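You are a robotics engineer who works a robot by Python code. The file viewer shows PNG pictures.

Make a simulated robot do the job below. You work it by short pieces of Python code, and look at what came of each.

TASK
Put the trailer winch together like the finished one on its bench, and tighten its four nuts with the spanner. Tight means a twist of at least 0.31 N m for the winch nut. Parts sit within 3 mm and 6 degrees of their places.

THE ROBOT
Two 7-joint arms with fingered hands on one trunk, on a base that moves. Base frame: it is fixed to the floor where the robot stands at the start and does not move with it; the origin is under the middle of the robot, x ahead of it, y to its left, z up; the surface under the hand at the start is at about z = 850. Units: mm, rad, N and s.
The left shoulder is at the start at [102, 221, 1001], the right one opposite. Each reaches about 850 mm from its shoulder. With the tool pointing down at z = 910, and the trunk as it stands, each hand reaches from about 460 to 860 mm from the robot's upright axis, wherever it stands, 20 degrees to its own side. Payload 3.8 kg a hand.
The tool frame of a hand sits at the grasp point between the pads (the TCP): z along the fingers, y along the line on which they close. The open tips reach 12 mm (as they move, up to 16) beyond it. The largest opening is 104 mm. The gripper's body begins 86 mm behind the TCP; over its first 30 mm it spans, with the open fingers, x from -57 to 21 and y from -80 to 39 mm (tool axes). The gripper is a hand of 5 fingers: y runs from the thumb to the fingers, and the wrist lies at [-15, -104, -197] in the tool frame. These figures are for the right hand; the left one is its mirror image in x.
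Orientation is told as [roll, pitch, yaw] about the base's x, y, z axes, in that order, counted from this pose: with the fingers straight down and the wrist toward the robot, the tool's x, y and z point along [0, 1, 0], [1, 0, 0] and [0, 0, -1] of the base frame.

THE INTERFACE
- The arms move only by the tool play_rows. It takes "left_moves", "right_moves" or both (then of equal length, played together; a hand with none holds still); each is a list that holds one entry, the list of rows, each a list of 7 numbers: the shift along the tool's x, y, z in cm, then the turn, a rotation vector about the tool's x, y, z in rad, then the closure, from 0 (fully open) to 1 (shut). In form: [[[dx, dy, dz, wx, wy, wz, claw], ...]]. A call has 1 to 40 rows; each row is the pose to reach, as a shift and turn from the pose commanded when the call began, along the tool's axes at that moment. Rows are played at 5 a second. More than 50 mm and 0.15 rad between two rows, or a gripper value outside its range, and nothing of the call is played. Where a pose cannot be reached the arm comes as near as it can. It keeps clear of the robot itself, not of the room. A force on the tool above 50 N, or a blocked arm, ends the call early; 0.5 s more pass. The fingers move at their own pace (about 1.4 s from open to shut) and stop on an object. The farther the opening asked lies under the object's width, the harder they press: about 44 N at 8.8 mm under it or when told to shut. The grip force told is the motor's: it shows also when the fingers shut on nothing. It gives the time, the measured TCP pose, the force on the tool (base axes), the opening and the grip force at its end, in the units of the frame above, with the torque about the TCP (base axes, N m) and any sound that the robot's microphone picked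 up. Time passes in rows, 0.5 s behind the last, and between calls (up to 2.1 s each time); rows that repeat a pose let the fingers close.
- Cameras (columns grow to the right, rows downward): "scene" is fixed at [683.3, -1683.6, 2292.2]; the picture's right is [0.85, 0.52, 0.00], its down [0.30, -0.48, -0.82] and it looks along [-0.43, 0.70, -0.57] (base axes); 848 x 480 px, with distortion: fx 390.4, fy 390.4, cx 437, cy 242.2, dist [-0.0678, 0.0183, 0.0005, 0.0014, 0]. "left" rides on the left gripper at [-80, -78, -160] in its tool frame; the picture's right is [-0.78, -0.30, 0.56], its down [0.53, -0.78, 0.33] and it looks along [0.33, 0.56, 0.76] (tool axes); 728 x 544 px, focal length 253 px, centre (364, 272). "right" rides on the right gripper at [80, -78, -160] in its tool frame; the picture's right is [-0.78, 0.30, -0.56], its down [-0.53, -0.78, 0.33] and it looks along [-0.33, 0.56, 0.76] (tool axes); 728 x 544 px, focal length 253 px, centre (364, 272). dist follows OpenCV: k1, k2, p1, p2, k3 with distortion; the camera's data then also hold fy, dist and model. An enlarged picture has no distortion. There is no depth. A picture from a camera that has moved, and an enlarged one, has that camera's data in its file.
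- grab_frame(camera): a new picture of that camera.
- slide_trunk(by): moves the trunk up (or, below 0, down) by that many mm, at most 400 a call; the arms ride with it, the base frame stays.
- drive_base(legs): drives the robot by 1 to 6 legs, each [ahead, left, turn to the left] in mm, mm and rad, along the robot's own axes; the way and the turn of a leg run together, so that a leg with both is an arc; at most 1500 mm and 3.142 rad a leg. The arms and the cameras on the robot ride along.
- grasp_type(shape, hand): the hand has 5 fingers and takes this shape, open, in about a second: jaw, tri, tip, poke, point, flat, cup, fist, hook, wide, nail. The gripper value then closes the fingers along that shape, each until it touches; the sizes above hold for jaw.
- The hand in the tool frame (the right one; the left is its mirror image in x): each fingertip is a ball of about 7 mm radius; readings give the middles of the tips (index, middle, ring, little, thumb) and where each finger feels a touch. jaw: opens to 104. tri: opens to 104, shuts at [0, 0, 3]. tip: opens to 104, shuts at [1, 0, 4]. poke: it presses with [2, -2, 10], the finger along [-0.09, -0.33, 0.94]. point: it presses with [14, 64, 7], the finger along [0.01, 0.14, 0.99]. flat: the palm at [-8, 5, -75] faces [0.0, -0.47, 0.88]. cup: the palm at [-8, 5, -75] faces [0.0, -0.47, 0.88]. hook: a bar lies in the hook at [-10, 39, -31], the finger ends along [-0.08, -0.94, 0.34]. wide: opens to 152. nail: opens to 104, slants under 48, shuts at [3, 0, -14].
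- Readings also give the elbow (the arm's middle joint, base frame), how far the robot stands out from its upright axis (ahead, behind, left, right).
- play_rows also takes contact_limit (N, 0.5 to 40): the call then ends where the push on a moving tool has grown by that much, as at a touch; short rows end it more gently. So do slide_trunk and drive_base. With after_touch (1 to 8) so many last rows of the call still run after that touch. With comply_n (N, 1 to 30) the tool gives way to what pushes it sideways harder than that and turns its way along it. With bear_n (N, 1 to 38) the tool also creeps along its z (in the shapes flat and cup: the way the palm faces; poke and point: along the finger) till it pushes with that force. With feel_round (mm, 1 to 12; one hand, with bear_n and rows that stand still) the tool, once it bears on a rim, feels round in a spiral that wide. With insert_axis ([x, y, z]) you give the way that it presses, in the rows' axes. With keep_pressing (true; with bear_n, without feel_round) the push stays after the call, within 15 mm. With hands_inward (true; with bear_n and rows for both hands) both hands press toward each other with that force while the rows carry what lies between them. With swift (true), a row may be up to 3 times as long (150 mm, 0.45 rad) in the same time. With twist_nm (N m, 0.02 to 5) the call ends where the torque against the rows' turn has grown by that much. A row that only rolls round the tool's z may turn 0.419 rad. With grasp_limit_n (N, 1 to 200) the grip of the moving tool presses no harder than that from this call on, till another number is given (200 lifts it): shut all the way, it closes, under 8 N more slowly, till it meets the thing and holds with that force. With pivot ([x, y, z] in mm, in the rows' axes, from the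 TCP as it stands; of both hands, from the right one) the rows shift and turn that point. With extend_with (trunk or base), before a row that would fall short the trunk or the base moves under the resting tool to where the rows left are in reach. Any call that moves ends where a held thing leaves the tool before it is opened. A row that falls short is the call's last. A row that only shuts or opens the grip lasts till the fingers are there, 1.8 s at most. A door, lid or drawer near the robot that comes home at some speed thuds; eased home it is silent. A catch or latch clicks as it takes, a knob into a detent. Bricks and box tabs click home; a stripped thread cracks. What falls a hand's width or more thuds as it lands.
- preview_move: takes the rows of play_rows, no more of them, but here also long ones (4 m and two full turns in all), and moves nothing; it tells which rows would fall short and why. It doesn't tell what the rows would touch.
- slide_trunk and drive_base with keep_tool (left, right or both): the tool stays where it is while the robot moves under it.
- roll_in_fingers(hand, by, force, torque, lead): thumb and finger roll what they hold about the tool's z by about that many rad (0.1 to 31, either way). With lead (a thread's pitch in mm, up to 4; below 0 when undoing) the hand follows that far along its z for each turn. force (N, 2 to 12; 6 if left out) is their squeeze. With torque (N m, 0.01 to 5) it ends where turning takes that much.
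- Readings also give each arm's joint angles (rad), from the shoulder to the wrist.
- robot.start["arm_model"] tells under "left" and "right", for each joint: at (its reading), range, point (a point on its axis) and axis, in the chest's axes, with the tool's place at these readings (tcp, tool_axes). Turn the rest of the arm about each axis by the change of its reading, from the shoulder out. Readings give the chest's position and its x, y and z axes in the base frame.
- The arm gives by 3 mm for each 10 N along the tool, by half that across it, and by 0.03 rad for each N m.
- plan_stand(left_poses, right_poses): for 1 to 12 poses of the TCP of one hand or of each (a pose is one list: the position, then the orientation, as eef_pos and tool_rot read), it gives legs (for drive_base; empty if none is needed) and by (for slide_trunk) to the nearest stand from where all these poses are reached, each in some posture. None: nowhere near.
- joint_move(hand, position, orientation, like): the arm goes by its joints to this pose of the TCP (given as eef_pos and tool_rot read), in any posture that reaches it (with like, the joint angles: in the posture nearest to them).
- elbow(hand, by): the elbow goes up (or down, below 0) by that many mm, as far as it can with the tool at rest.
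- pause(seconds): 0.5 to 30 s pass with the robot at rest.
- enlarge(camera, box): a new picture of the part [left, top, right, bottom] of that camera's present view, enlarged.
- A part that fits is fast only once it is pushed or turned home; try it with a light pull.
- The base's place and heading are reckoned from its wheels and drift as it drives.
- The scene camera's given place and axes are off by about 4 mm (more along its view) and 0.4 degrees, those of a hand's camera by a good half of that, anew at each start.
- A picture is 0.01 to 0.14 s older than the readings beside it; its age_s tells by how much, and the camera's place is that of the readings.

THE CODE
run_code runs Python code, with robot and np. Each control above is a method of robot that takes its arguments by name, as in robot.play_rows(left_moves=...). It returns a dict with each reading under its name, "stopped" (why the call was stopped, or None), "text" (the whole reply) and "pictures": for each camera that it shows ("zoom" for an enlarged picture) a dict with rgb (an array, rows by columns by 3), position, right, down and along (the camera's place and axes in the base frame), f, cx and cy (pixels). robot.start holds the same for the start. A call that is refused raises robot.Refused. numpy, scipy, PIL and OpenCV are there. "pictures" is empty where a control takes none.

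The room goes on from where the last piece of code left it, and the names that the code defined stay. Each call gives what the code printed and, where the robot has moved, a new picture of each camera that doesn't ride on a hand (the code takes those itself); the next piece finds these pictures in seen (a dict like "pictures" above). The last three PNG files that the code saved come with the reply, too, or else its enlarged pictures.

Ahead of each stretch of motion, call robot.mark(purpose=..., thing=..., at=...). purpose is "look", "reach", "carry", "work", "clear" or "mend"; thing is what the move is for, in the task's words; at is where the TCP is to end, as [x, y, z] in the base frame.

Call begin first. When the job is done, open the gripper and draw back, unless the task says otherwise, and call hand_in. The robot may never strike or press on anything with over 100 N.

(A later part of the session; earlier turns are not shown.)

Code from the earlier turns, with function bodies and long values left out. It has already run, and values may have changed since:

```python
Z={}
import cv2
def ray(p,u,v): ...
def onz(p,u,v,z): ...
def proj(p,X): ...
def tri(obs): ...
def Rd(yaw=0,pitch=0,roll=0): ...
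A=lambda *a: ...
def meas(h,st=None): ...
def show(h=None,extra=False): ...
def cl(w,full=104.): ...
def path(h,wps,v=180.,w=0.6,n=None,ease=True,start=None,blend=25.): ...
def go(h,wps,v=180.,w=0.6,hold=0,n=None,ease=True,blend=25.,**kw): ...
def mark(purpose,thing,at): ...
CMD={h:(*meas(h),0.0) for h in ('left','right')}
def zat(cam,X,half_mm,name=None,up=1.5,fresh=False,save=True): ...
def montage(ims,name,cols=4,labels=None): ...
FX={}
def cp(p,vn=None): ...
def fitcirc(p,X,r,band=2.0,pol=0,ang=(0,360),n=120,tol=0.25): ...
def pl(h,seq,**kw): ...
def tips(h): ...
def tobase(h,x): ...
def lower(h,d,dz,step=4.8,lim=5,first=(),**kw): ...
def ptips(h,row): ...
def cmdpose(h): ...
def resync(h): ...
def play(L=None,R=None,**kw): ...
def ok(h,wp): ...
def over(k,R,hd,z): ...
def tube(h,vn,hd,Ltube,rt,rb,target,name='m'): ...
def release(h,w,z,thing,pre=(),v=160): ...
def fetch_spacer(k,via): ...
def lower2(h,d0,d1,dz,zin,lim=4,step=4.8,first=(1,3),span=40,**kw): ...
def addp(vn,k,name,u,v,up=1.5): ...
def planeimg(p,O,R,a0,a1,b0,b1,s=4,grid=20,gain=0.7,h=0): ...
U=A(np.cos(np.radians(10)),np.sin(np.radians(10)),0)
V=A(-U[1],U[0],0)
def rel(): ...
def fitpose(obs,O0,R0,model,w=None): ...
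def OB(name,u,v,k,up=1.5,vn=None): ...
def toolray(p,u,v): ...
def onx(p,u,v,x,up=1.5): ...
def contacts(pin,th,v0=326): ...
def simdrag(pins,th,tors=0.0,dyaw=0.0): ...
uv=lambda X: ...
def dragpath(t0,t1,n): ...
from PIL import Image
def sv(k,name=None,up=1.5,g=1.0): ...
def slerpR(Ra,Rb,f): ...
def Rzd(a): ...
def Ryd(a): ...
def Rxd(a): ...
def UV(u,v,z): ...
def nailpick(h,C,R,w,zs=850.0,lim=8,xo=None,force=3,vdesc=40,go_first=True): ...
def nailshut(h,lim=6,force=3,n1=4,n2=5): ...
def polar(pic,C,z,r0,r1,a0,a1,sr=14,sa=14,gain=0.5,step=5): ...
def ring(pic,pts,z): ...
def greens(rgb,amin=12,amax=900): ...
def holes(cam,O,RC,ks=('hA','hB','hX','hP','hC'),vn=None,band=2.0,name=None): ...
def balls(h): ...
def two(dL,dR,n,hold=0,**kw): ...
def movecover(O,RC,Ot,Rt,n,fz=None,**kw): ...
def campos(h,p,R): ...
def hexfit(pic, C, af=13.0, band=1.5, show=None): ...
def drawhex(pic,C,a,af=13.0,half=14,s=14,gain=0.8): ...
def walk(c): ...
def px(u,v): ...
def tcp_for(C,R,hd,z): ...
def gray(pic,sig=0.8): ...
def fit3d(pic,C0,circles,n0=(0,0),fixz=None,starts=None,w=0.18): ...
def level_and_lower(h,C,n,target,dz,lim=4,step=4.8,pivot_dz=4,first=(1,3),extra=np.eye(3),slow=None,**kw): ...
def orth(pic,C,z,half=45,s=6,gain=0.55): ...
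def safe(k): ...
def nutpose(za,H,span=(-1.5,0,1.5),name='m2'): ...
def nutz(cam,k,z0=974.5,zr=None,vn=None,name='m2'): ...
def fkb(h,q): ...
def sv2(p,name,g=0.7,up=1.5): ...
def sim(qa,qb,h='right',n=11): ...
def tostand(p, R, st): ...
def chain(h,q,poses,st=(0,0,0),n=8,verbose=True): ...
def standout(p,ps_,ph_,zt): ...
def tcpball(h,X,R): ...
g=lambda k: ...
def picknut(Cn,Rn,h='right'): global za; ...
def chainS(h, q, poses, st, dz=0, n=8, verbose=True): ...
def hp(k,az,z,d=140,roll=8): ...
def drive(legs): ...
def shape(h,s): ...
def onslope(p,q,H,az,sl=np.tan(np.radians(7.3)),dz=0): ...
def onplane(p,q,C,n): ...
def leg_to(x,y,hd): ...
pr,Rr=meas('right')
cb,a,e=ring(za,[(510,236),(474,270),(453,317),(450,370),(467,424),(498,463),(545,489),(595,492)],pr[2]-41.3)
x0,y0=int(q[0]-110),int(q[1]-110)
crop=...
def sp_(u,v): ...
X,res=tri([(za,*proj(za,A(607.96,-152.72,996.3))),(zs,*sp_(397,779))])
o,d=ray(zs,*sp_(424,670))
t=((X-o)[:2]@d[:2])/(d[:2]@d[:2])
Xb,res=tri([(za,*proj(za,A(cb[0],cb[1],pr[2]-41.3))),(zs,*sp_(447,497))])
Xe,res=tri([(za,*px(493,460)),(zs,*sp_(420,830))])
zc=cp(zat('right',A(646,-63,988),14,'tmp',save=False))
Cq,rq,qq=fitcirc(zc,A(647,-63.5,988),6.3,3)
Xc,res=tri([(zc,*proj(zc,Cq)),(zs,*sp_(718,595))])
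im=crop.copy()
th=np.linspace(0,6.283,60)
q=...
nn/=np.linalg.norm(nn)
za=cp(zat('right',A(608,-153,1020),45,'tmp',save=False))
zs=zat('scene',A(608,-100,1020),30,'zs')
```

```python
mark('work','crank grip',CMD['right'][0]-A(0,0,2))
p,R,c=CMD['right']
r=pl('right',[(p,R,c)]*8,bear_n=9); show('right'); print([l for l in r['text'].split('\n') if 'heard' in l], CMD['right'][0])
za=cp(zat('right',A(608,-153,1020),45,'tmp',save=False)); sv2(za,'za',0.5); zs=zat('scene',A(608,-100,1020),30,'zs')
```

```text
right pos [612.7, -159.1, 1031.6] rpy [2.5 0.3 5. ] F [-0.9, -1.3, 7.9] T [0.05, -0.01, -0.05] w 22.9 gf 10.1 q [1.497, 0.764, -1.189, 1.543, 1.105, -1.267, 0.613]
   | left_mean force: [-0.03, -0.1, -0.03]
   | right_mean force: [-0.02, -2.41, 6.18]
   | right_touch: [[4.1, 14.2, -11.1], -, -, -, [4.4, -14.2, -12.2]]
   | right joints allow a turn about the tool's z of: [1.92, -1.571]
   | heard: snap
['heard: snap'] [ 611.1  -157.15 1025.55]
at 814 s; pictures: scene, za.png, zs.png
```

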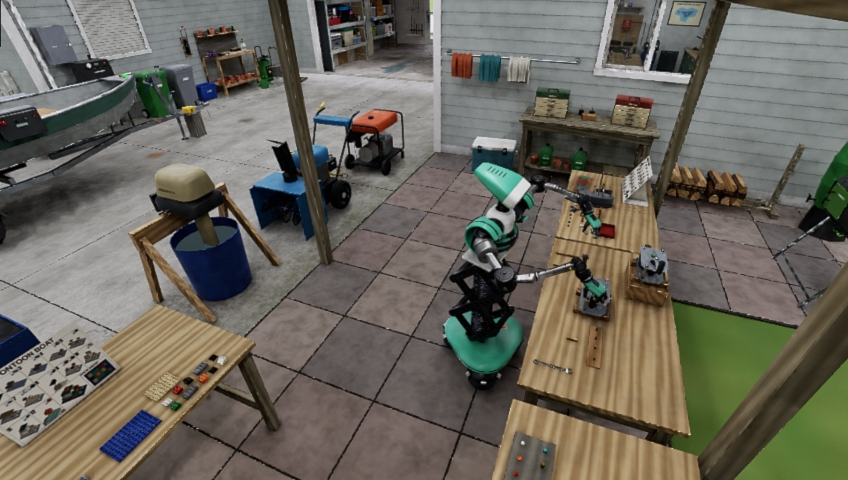

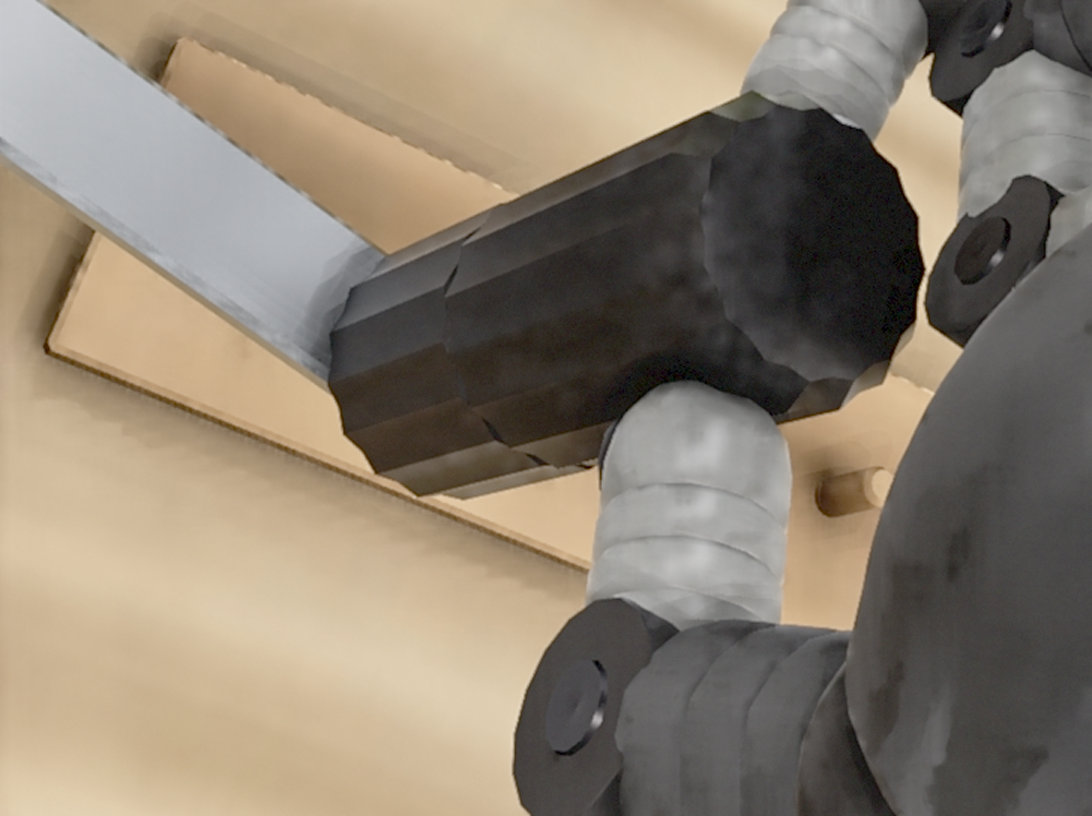

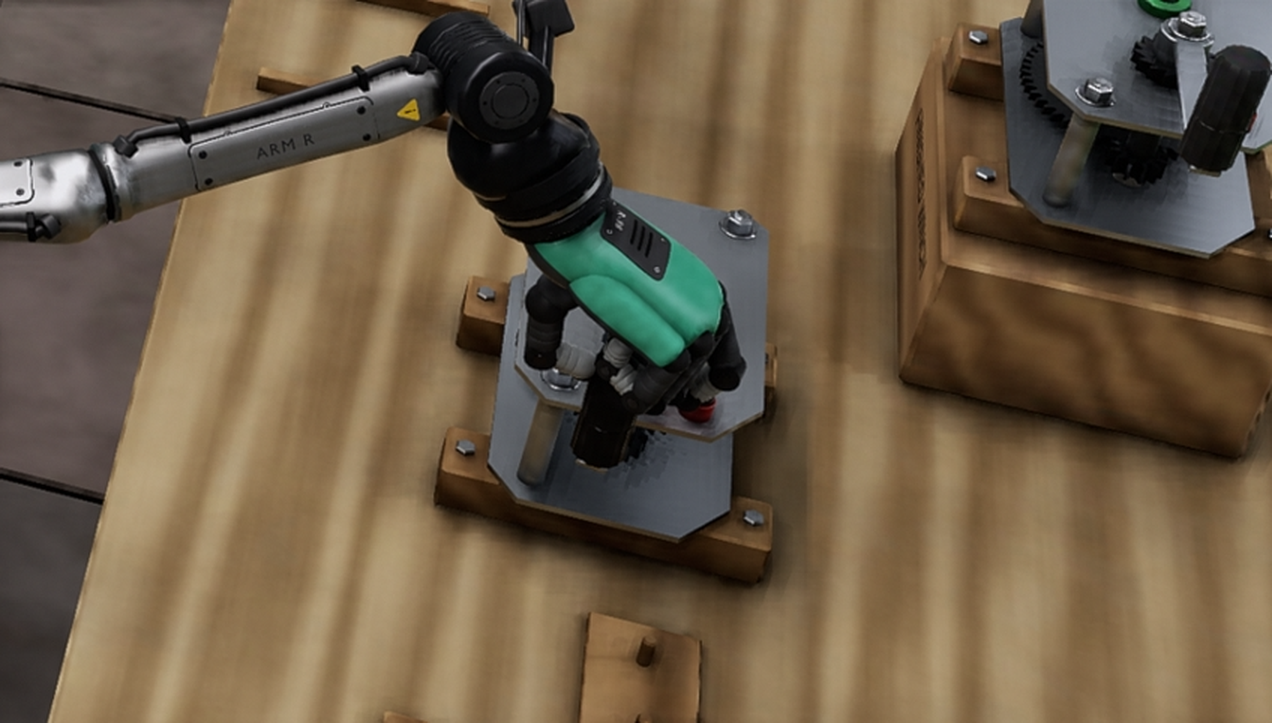

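```python
p,R,c=CMD['right']; p0=A(611.5,-157.6,1034.6)
pl('right',[(A(611.4,-157.4,1030),R,c),(p0,R,c)]); show('right')
Pn=A(FX['pin'][0],FX['pin'][1],0)
seq=[(Pn+Rzd(a)@(p0-Pn),Rzd(a)@R,c) for a in (1,3,5,7,9,11,12.5,13.5)]
mark('work','crank',seq[-1][0])
r=pl('right',seq,contact_limit=6); show('right')
za=cp(zat('right',FX['pin']-A(0,0,10),36,'tmp',save=False)); sv2(za,'za',0.6); zs=zat('scene',A(608,-100,1020),30,'zs')
```

```text
right pos [610.9, -157.1, 1035.4] rpy [2.3 0.6 5.2] F [0.5, 0.2, -0.7] T [-0.02, -0.05, -0.01] w 22.1 gf 9.8 q [1.508, 0.757, -1.185, 1.538, 1.112, -1.281, 0.609]
   | right_touch: [[3.8, 13.4, -12.0], -, -, -, [4.2, -13.9, -12.8]]
   | right joints allow a turn about the tool's z of: [1.92, -1.571]
right pos [641.3, -154.5, 1034.1] rpy [ 2.3  0.6 18.3] F [-1.3, -0.5, 0.2] T [0.02, -0.02, 0.01] w 21.7 gf 9.9 q [1.511, 0.661, -1.148, 1.311, 1.253, -1.213, 0.234]
   | right_touch: [[4.0, 12.9, -11.6], -, -, -, [4.0, -13.8, -13.5]]
   | right joints allow a turn about the tool's z of: [1.92, -1.047]
at 817 s; pictures: scene, za.png, zs.png
```

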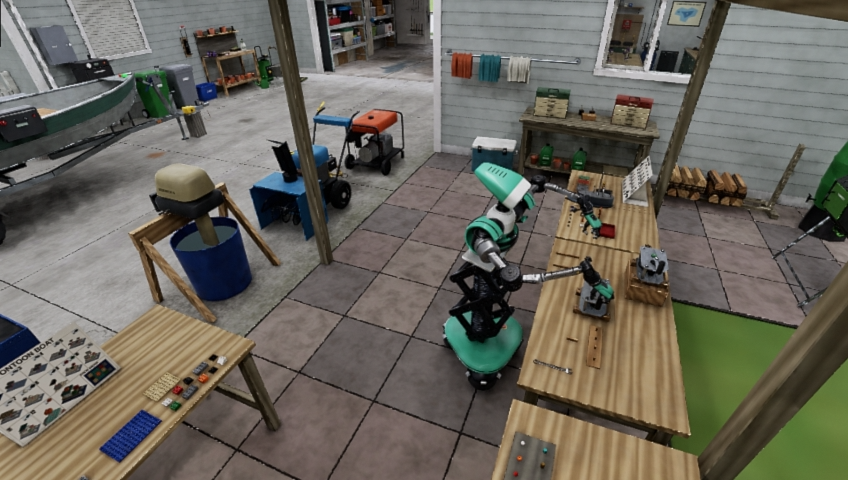

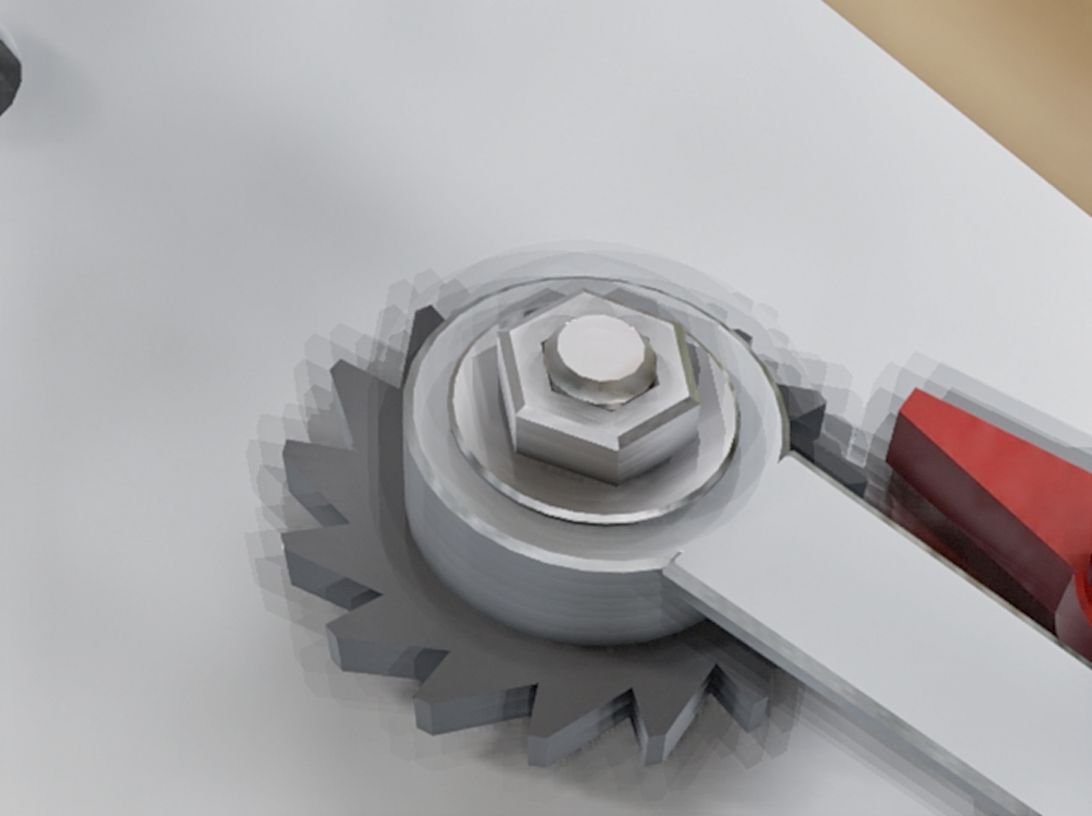

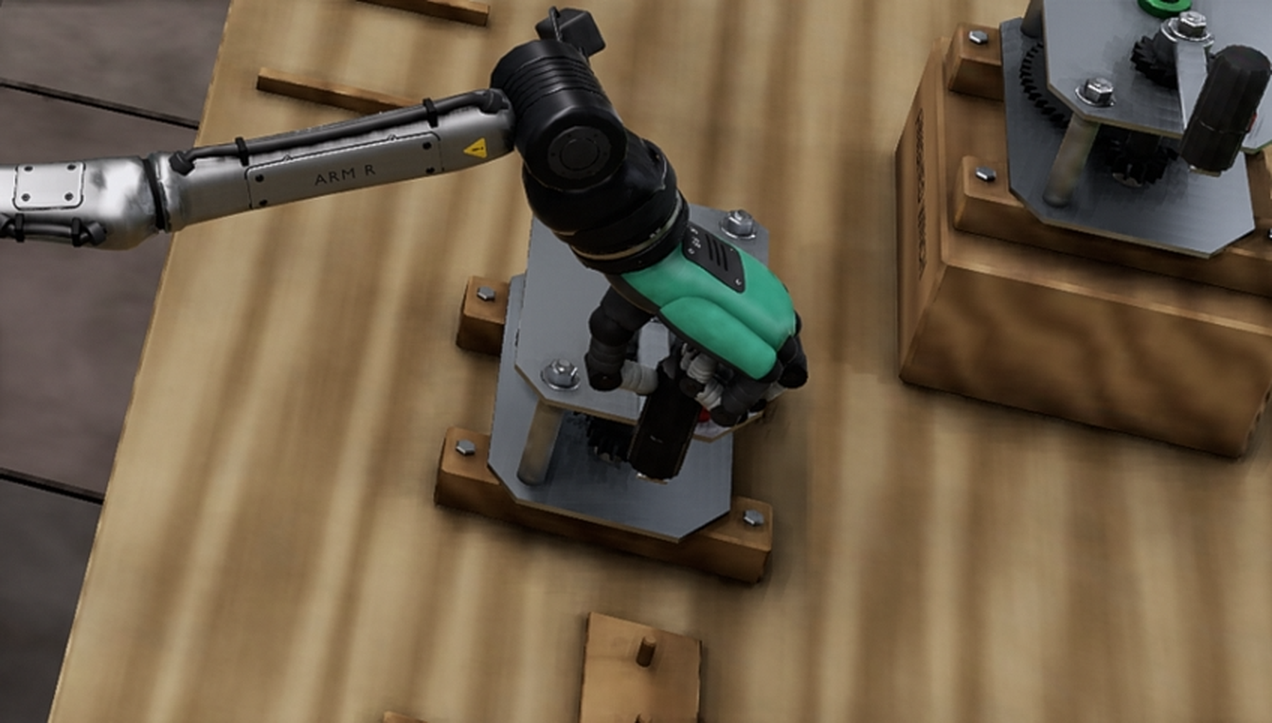

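```python
P=[onz(za,*px(*q),z) for q,z in (((790,455),996),((1092,658),995.3),((678,564),996),((1040,816),995.3))]
print('arm az',np.degrees(np.arctan2(*(P[1]-P[0])[[1,0]])),np.degrees(np.arctan2(*(P[3]-P[2])[[1,0]])))
Cp,rp,qp=fitcirc(za,FX['pin'],2.97,2.5); print(Cp.round(2))
Ct,a,s=hexfit(za,A(Cp[0],Cp[1],1006),af=12.6,band=1.0); print('flat az',a)
print(list(Z.keys()))
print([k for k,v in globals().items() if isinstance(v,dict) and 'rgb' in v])
import glob,os; print(sorted(glob.glob('*.png'),key=os.path.getmtime)[-5:], len(glob.glob('*.png')))
```

```text
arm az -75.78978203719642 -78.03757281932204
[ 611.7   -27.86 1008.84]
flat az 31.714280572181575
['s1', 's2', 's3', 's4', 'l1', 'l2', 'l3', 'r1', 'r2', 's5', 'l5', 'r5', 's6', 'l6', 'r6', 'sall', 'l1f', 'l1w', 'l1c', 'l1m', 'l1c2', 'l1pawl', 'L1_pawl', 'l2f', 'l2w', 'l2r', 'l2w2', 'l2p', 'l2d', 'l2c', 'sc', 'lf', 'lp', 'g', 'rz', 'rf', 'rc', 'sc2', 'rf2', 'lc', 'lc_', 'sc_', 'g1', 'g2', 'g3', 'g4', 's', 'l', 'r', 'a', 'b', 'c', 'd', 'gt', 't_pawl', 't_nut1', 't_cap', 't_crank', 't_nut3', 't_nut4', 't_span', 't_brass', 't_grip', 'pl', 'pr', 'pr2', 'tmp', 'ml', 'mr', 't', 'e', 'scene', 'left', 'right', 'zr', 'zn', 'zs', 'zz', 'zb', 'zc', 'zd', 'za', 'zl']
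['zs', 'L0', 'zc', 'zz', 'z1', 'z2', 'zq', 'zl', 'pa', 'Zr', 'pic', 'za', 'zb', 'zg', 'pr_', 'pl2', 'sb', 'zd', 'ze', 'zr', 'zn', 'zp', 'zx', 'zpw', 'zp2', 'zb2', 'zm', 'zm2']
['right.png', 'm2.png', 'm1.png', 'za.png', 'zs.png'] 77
at 817 s; pictures: none, as the robot has not moved
```

```python
allp={('Z',k):v for k,v in Z.items() if isinstance(v,dict) and 'rgb' in v}
allp.update({('g',k):v for k,v in globals().items() if isinstance(v,dict) and 'rgb' in v})
GB=UV(591,-60,858); ims=[];labs=[];good=[]
for k,p in allp.items():
    o=np.array(p['position'])
    if o[2]>1100 or 'dist' in p and p.get('cam')=='scene': continue
    if (GB-o)@np.array(p['along'])<=0: continue
    q=proj(p,GB); h_,w_=np.asarray(p['rgb']).shape[:2]
    if not(0<q[0]<w_ and 0<q[1]<h_): continue
    d=GB-o; f=(529-uv(o)[0])/(uv(d)[0]); zz_=o[2]+f*d[2]
    if zz_<892: good.append(k); print(k,o.round(0),uv(o).round(0),round(zz_),round(p['f']))
for k in good[:6]:
    p=allp[k]; q=proj(p,GB); r=int(p['f']*75/np.linalg.norm(GB-np.array(p['position'])))
    im=np.asarray(p['rgb']).astype(np.uint8); M=np.float32([[250/r,0,250-q[0]*250/r],[0,250/r,250-q[1]*250/r]])
    im=cv2.warpAffine((255*(im/255.)**0.5).astype(np.uint8),M,(500,500),flags=cv2.INTER_CUBIC); cv2.drawMarker(im,(250,250),(255,0,0),cv2.MARKER_CROSS,10,1); ims.append(im)
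if ims: montage(ims,'m1',cols=3)
```

```text
('Z', 'l') [254. -18. 949.] [247. -62.] 874 253
('Z', 'd') [254. -18. 949.] [247. -62.] 874 1509
('Z', 'e') [254. -18. 949.] [247. -62.] 874 1297
('g', 'pic') [255. -17. 949.] [248. -61.] 874 1297
('g', 'ze') [255. -17. 949.] [248. -61.] 874 1297
at 817 s; pictures: m1.png
```

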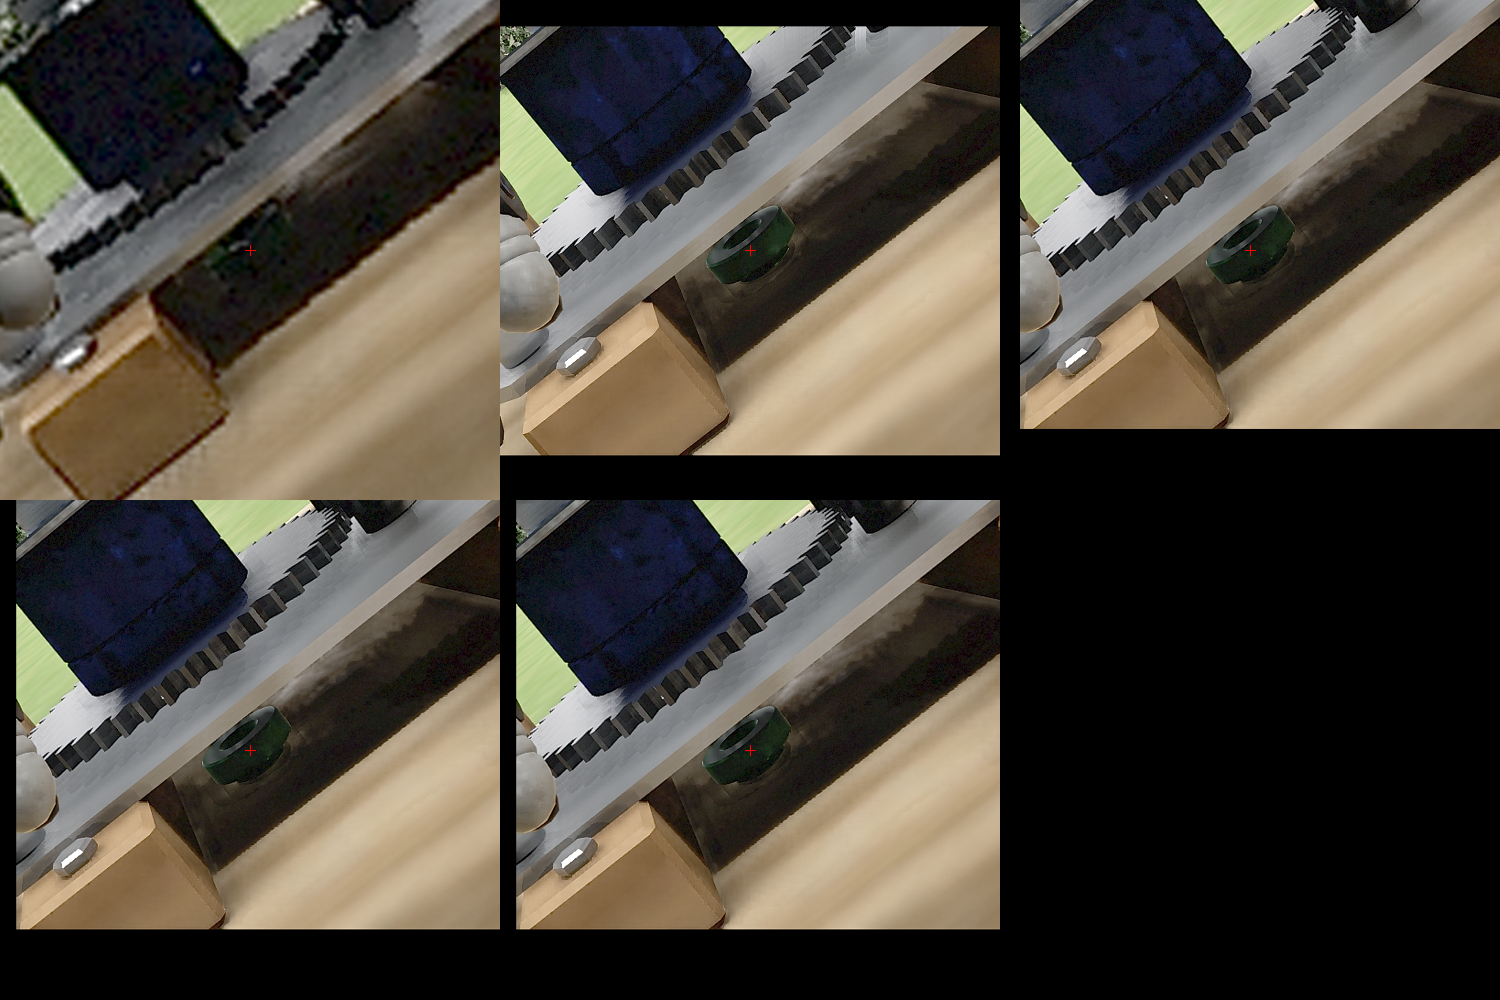

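```python
pR,RR,_=CMD['right']; co=cl(36)
Rs=Rd(-80); Ts=UV(393,-563,868)+A(2,2,0)-Rs@A(2.4,-0.6,0)
wr=[(pR+A(0,0,42),RR,co),(A(585,-300,1050),Rd(-20),cl(30)),(Ts+A(5,15,50),Rd(-76),cl(24)),(Ts,Rs,cl(24))]
if ok('right',wr):
    mark('reach','spanner',Ts-A(0,0,25))
    sr=[(pR,RR,co)]*2+path('right',wr,v=170,w=0.65,start=(pR,RR,co),blend=20); print(len(sr)); play(R=sr); show('right')
za=cp(zat('right',UV(460,-563,855),105,'tmp',save=False)); sv2(za,'za',0.8)
RUV=np.stack([U,V,A(0,0,1)],1)
Image.fromarray(planeimg(za,A(0,0,857.5),RUV,355,565,-600,-525,s=6,grid=10,gain=0.8)).save('m1.png')
```

```text
20
right pos [485.6, -485.4, 868.5] rpy [  0.1  -0.1 -79.8] F [-0.2, 0.2, -0.5] T [0.0, -0.01, 0.0] w 24.2 gf 0.1 q [1.216, 1.206, -1.309, 1.539, 0.768, -1.485, 1.752]
   | right joints allow a turn about the tool's z of: [1.396, -2.618]
at 822 s; pictures: scene, za.png, m1.png
```

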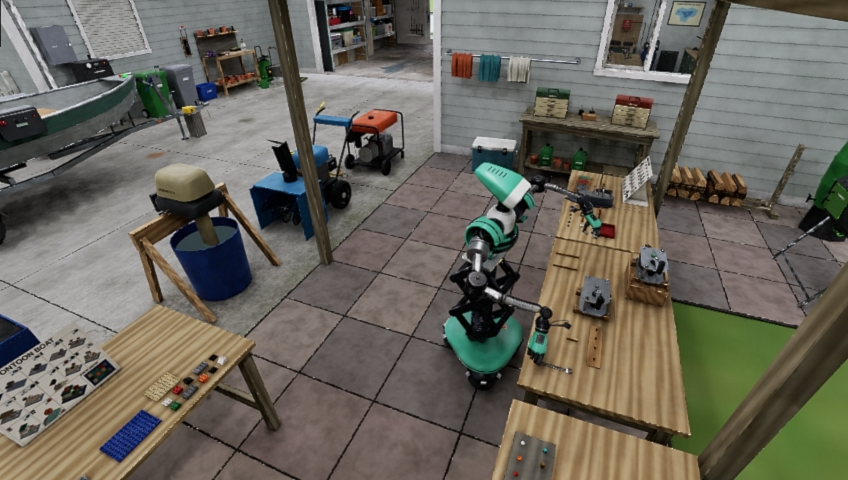

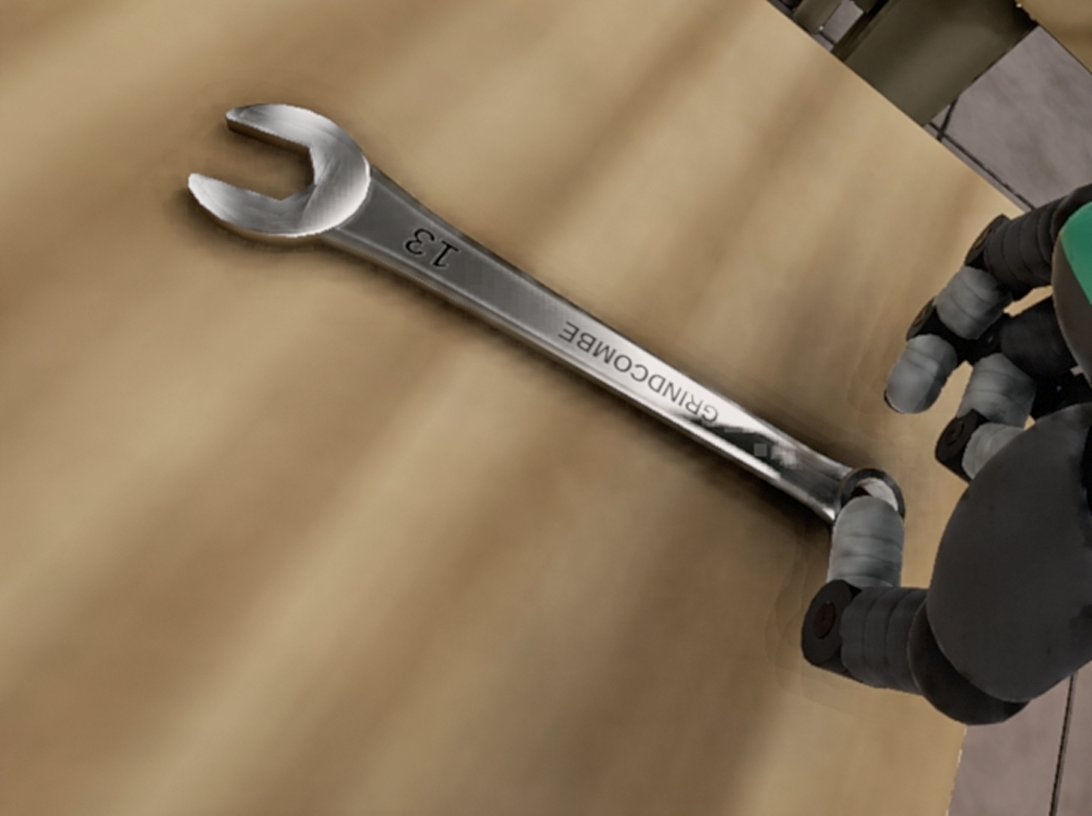

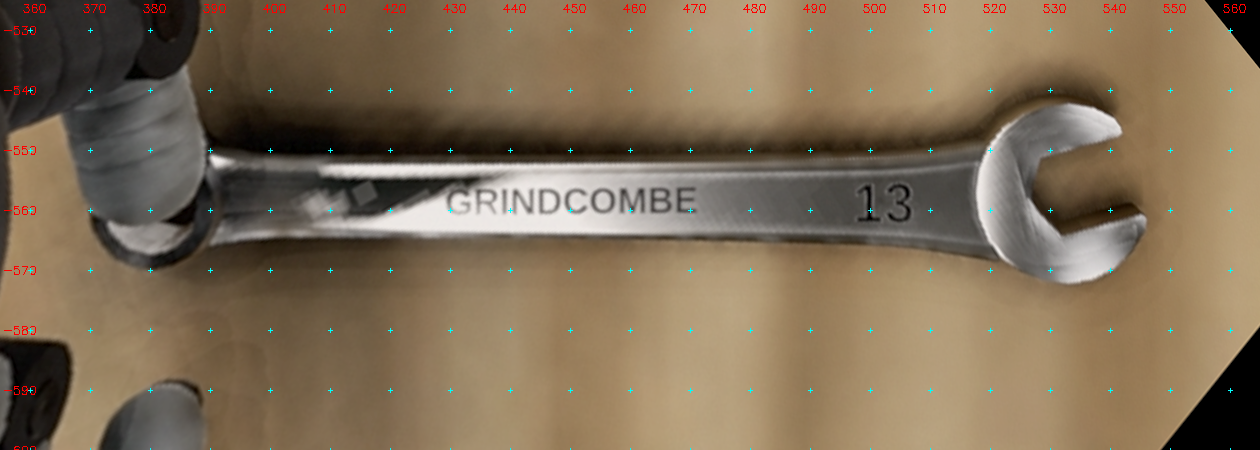

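```python
pr,Rr=meas('right'); dp=CMD['right'][0]-pr
Ts=UV(399,-558,0)+A(dp[0],dp[1],0)*0.7-Rs@A(2.4,-0.6,0); Ts[2]=845; SPAN0=Ts.copy(); c=cl(23)
mark('reach','spanner',Ts)
pl('right',[(A(Ts[0],Ts[1],z),Rs,c) for z in (864,857,850.5,846.5,845)])
nailshut('right',lim=14,n1=4,n2=7)
p,R,c=CMD['right']; mark('carry','spanner',p+A(0,0,18))
pl('right',[(p+A(0,0,k),R,1.0) for k in (2,6,12,18)]); show('right'); tips('right')
za=cp(zat('right',UV(460,-563,868),105,'tmp',save=False)); sv2(za,'za',0.8); zs=zat('scene',UV(460,-560,865),60,'zs')
zb=cp(zat('right',tobase('right',A(3,0,-12)),22,'tmp',save=False)); sv2(zb,'zb',0.7)
```

```text
right pos [486.6, -481.3, 842.2] rpy [  0.2  -0.2 -79.8] F [-0.1, -1.4, 3.2] T [-0.02, -0.03, 0.0] w 23.8 gf 0.1 q [1.176, 1.171, -1.319, 1.503, 0.742, -1.445, 1.785]
   | left_mean force: [-0.21, 0.0, 0.14]
   | right_mean force: [0.27, -0.72, 1.62]
   | right_touch: [[6.0, 14.9, -6.7], -, -, -, [2.5, -20.4, -6.9]]
   | right joints allow a turn about the tool's z of: [1.222, -2.618]
right pos [487.8, -482.1, 844.3] rpy [  0.1  -0.1 -79.8] F [0.4, -0.4, 4.1] T [0.04, -0.03, 0.01] w 8.5 gf 4.7 q [1.176, 1.171, -1.319, 1.501, 0.744, -1.447, 1.78]
   | left_mean force: [-0.07, -0.12, 0.19]
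   | right_mean force: [0.08, -0.84, 3.39]
   | right_touch: [[2.8, 6.4, -11.9], -, -, -, [1.8, -7.6, -12.3]]
   | right joints allow a turn about the tool's z of: [1.222, -2.618]
right tips [[2.7, 9.7, -14.6], [-7.9, -3.2, -54.2], [-25.0, -6.0, -60.5], [-35.4, -6.6, -67.1], [2.6, -13.0, -15.7]]
right pos [487.1, -481.2, 860.8] rpy [  0.1  -0.1 -79.8] F [0.1, -1.4, 0.0] T [0.03, 0.0, 0.02] w 7.4 gf 4.9 q [1.194, 1.19, -1.3, 1.531, 0.756, -1.48, 1.765]
   | right_touch: [[2.2, 4.7, -10.9], -, -, -, [2.9, -8.3, -9.1]]
   | right joints allow a turn about the tool's z of: [1.396, -2.618]
right tips [[3.9, 9.3, -13.3], [-8.3, -4.4, -53.8], [-25.0, -5.3, -59.9], [-35.8, -7.0, -65.3], [2.9, -13.0, -14.6]]
at 827 s; pictures: scene, za.png, zs.png, zb.png
```

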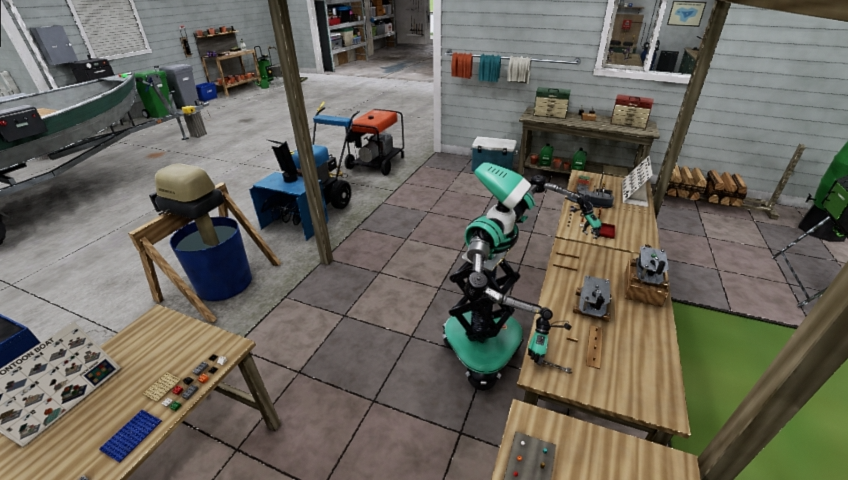

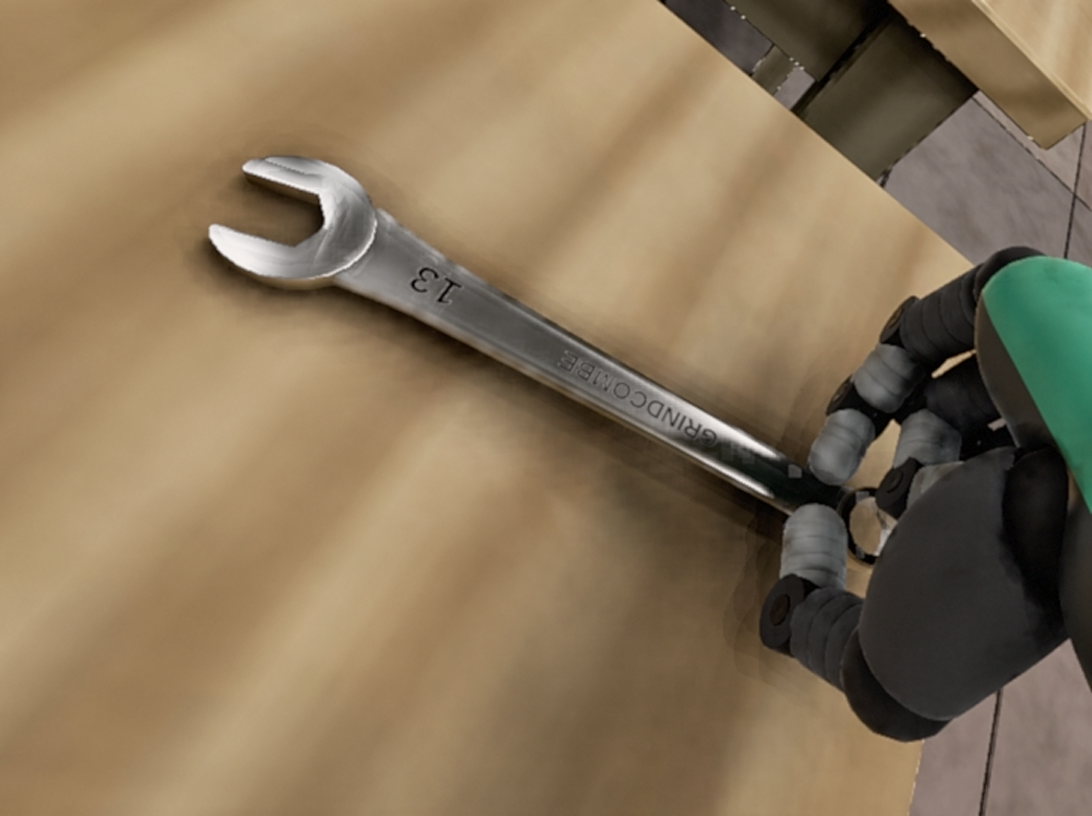

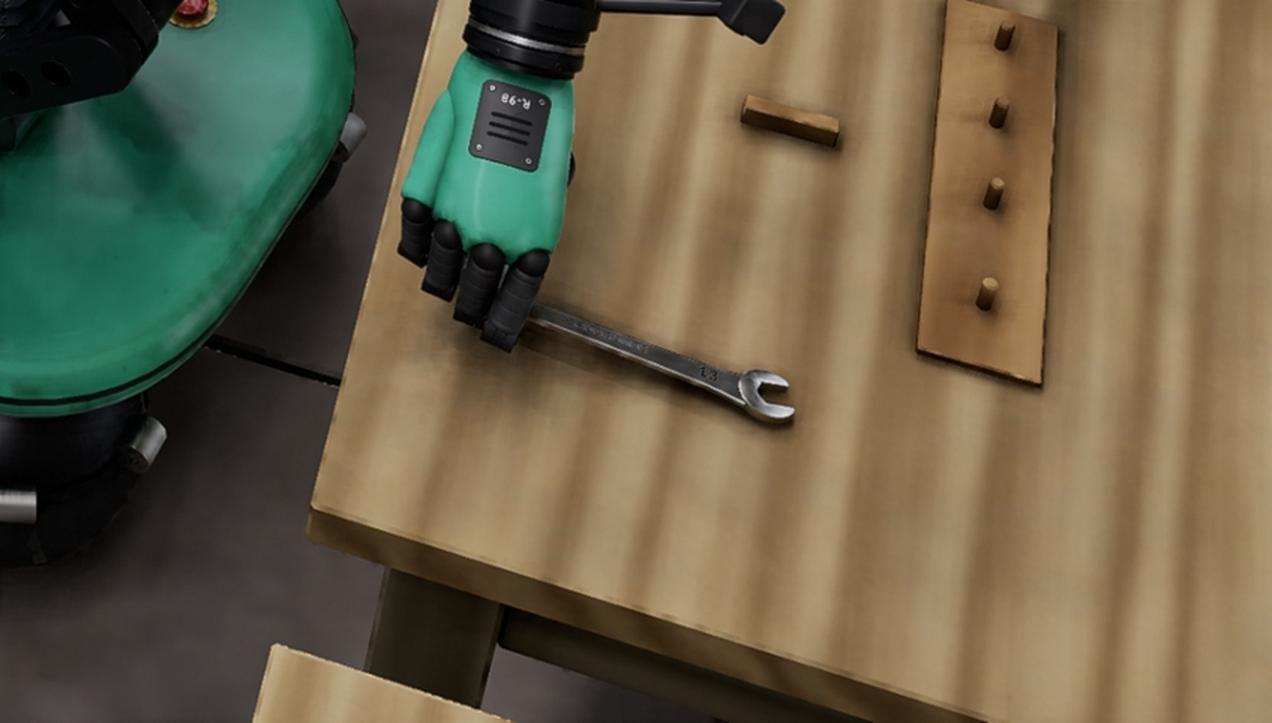

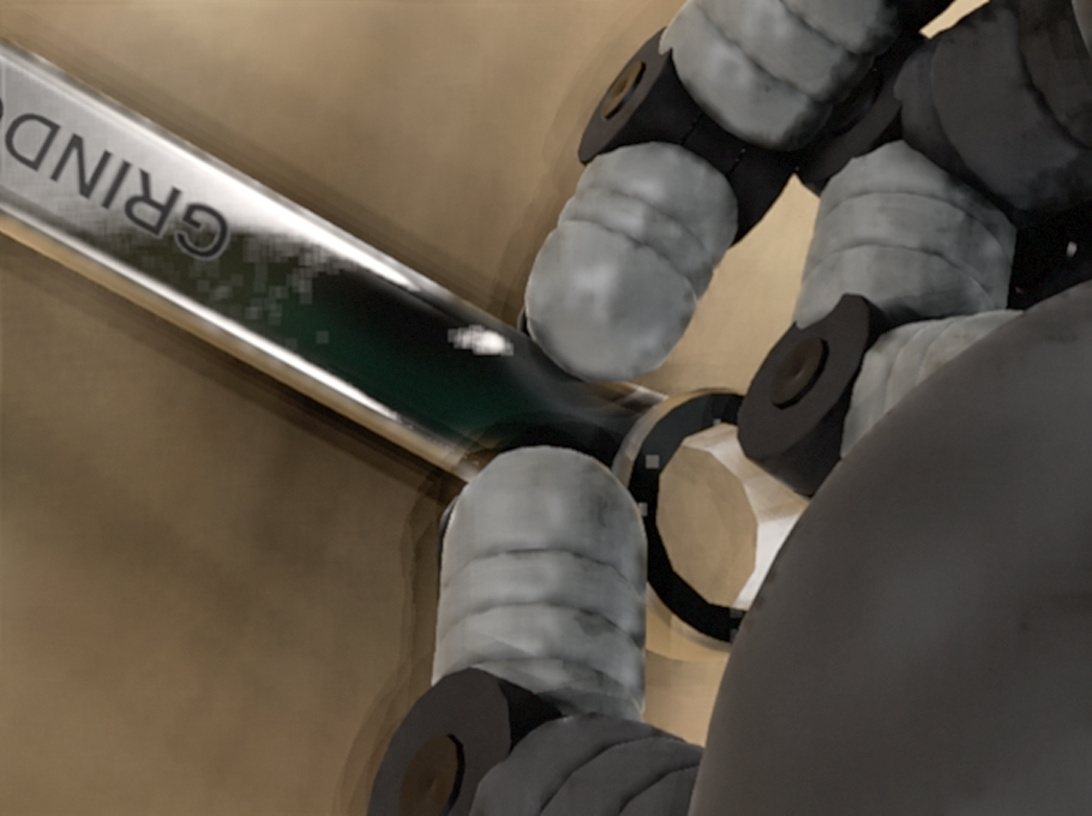

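```python
E=[uv(onz(za,*px(*q),852.5)) for q in ((925,742),(910,812))]; print(np.round(E,1))
ue=np.mean([e[0] for e in E]); p,R,c=CMD['right']
du=(ue-53)-381.5; T1=SPAN0+du*U; T1[2]=843.5; print(du,T1)
wr=[(A(*(p+0.12*du*U)[:2],848),R,1.0),(T1+A(0,0,2.5)+12*U,R,1.0),(T1,R,1.0)]
if ok('right',wr):
    mark('mend','spanner',T1); go('right',wr,v=70,blend=8); show('right')
za=cp(zat('right',UV(365,-558,855),105,'tmp',save=False)); sv2(za,'za',0.8)
Image.fromarray(planeimg(za,A(0,0,857),RUV,260,470,-600,-525,s=6,grid=10,gain=0.8)).save('m1.png')
```

```text
[[ 327.6 -518.5]
 [ 327.9 -500.5]]
-106.75739687942485 [ 381.693 -499.65   843.5  ]
right pos [382.7, -499.5, 842.7] rpy [  0.1   0.1 -79.7] F [0.1, 0.0, -0.5] T [0.06, -0.04, -0.02] w 6.5 gf 5.4 q [1.042, 1.525, -1.325, 1.871, 0.766, -1.361, 1.899]
   | right_touch: [[1.9, 3.1, -10.9], -, -, -, [0.9, -8.4, -9.1]]
   | right joints allow a turn about the tool's z of: [1.571, -1.047]
at 830 s; pictures: scene, za.png, m1.png
```

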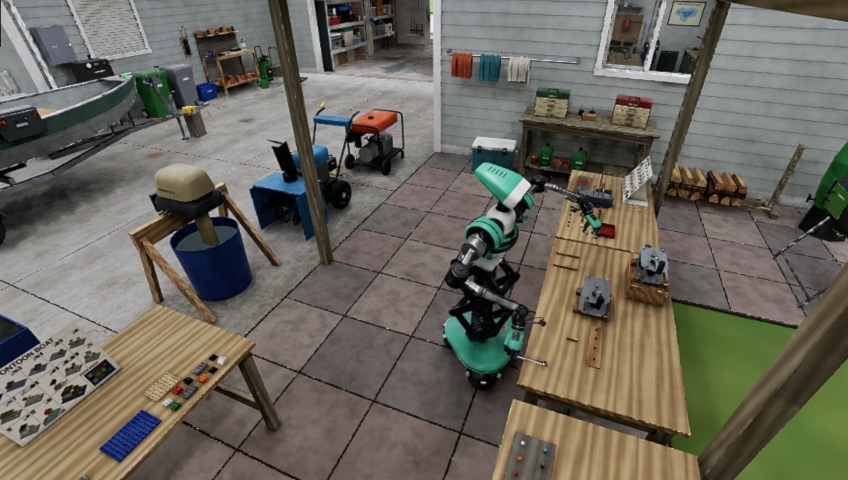

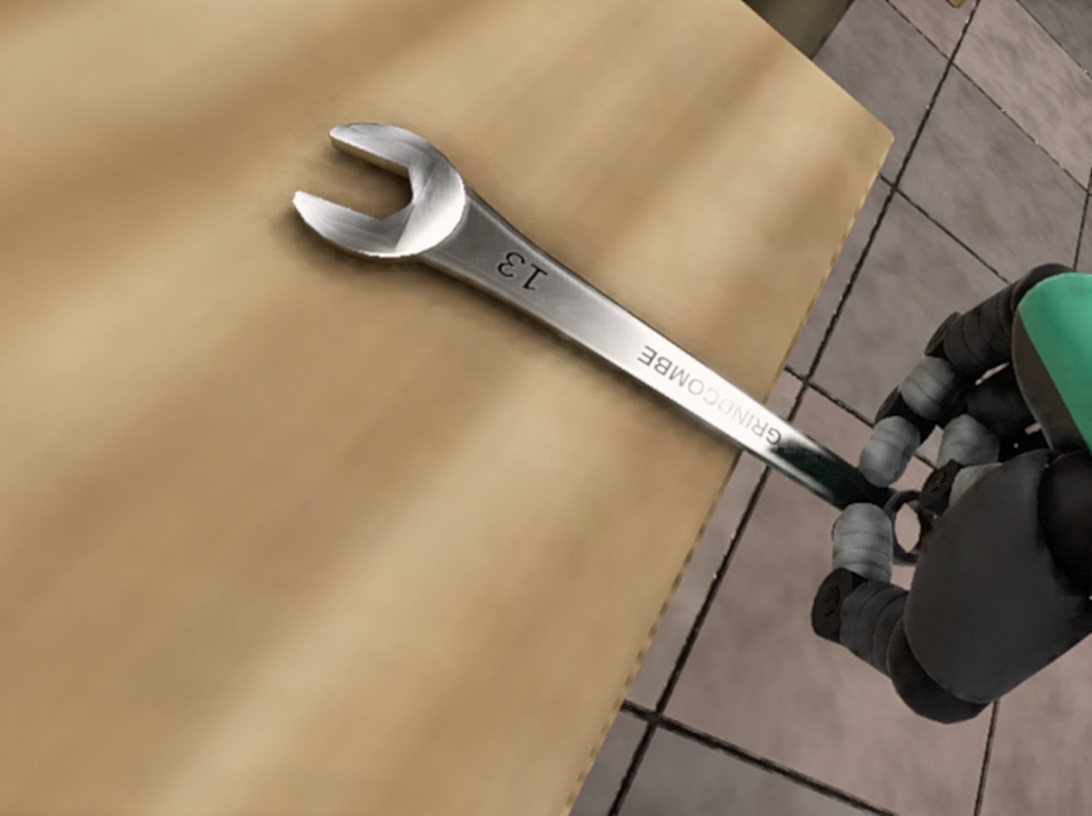

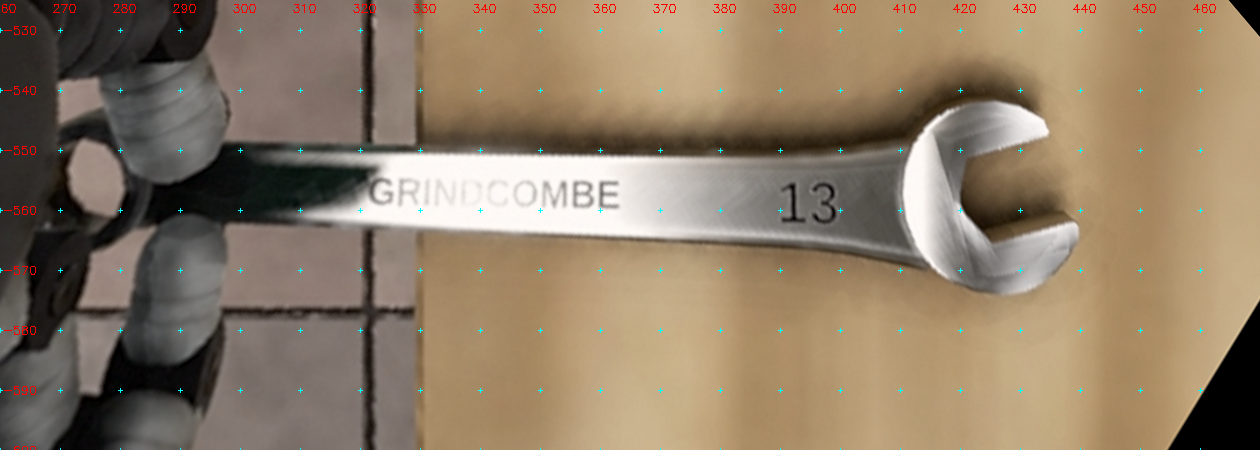

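```python
p,R,c=CMD['right']; mark('mend','spanner',p+12*U+A(0,0,12))
seq=[(p,R,cl(8.5)),(p,R,cl(12)),(p,R,cl(18)),(p+A(0,0,3),R,cl(28)),(p+5*U+A(0,0,13),R,cl(36)),(p+10*U+A(0,0,24),R,cl(40)),(p+12*U+A(0,0,29),R,cl(44))]
pl('right',seq); shape('right','tri'); show('right')
za=cp(zat('right',UV(355,-558,855),105,'tmp',save=False)); sv2(za,'za',0.8)
Image.fromarray(planeimg(za,A(0,0,857),RUV,250,460,-600,-525,s=6,grid=10,gain=0.8)).save('m1.png')
```

```text
right pos [393.2, -497.6, 872.1] rpy [  0.    0.1 -79.7] F [1.2, 0.8, 0.3] T [-0.01, 0.0, 0.0] w 96.6 gf 0.1 q [1.08, 1.52, -1.274, 1.873, 0.803, -1.428, 1.843]
at 833 s; pictures: scene, za.png, m1.png
```

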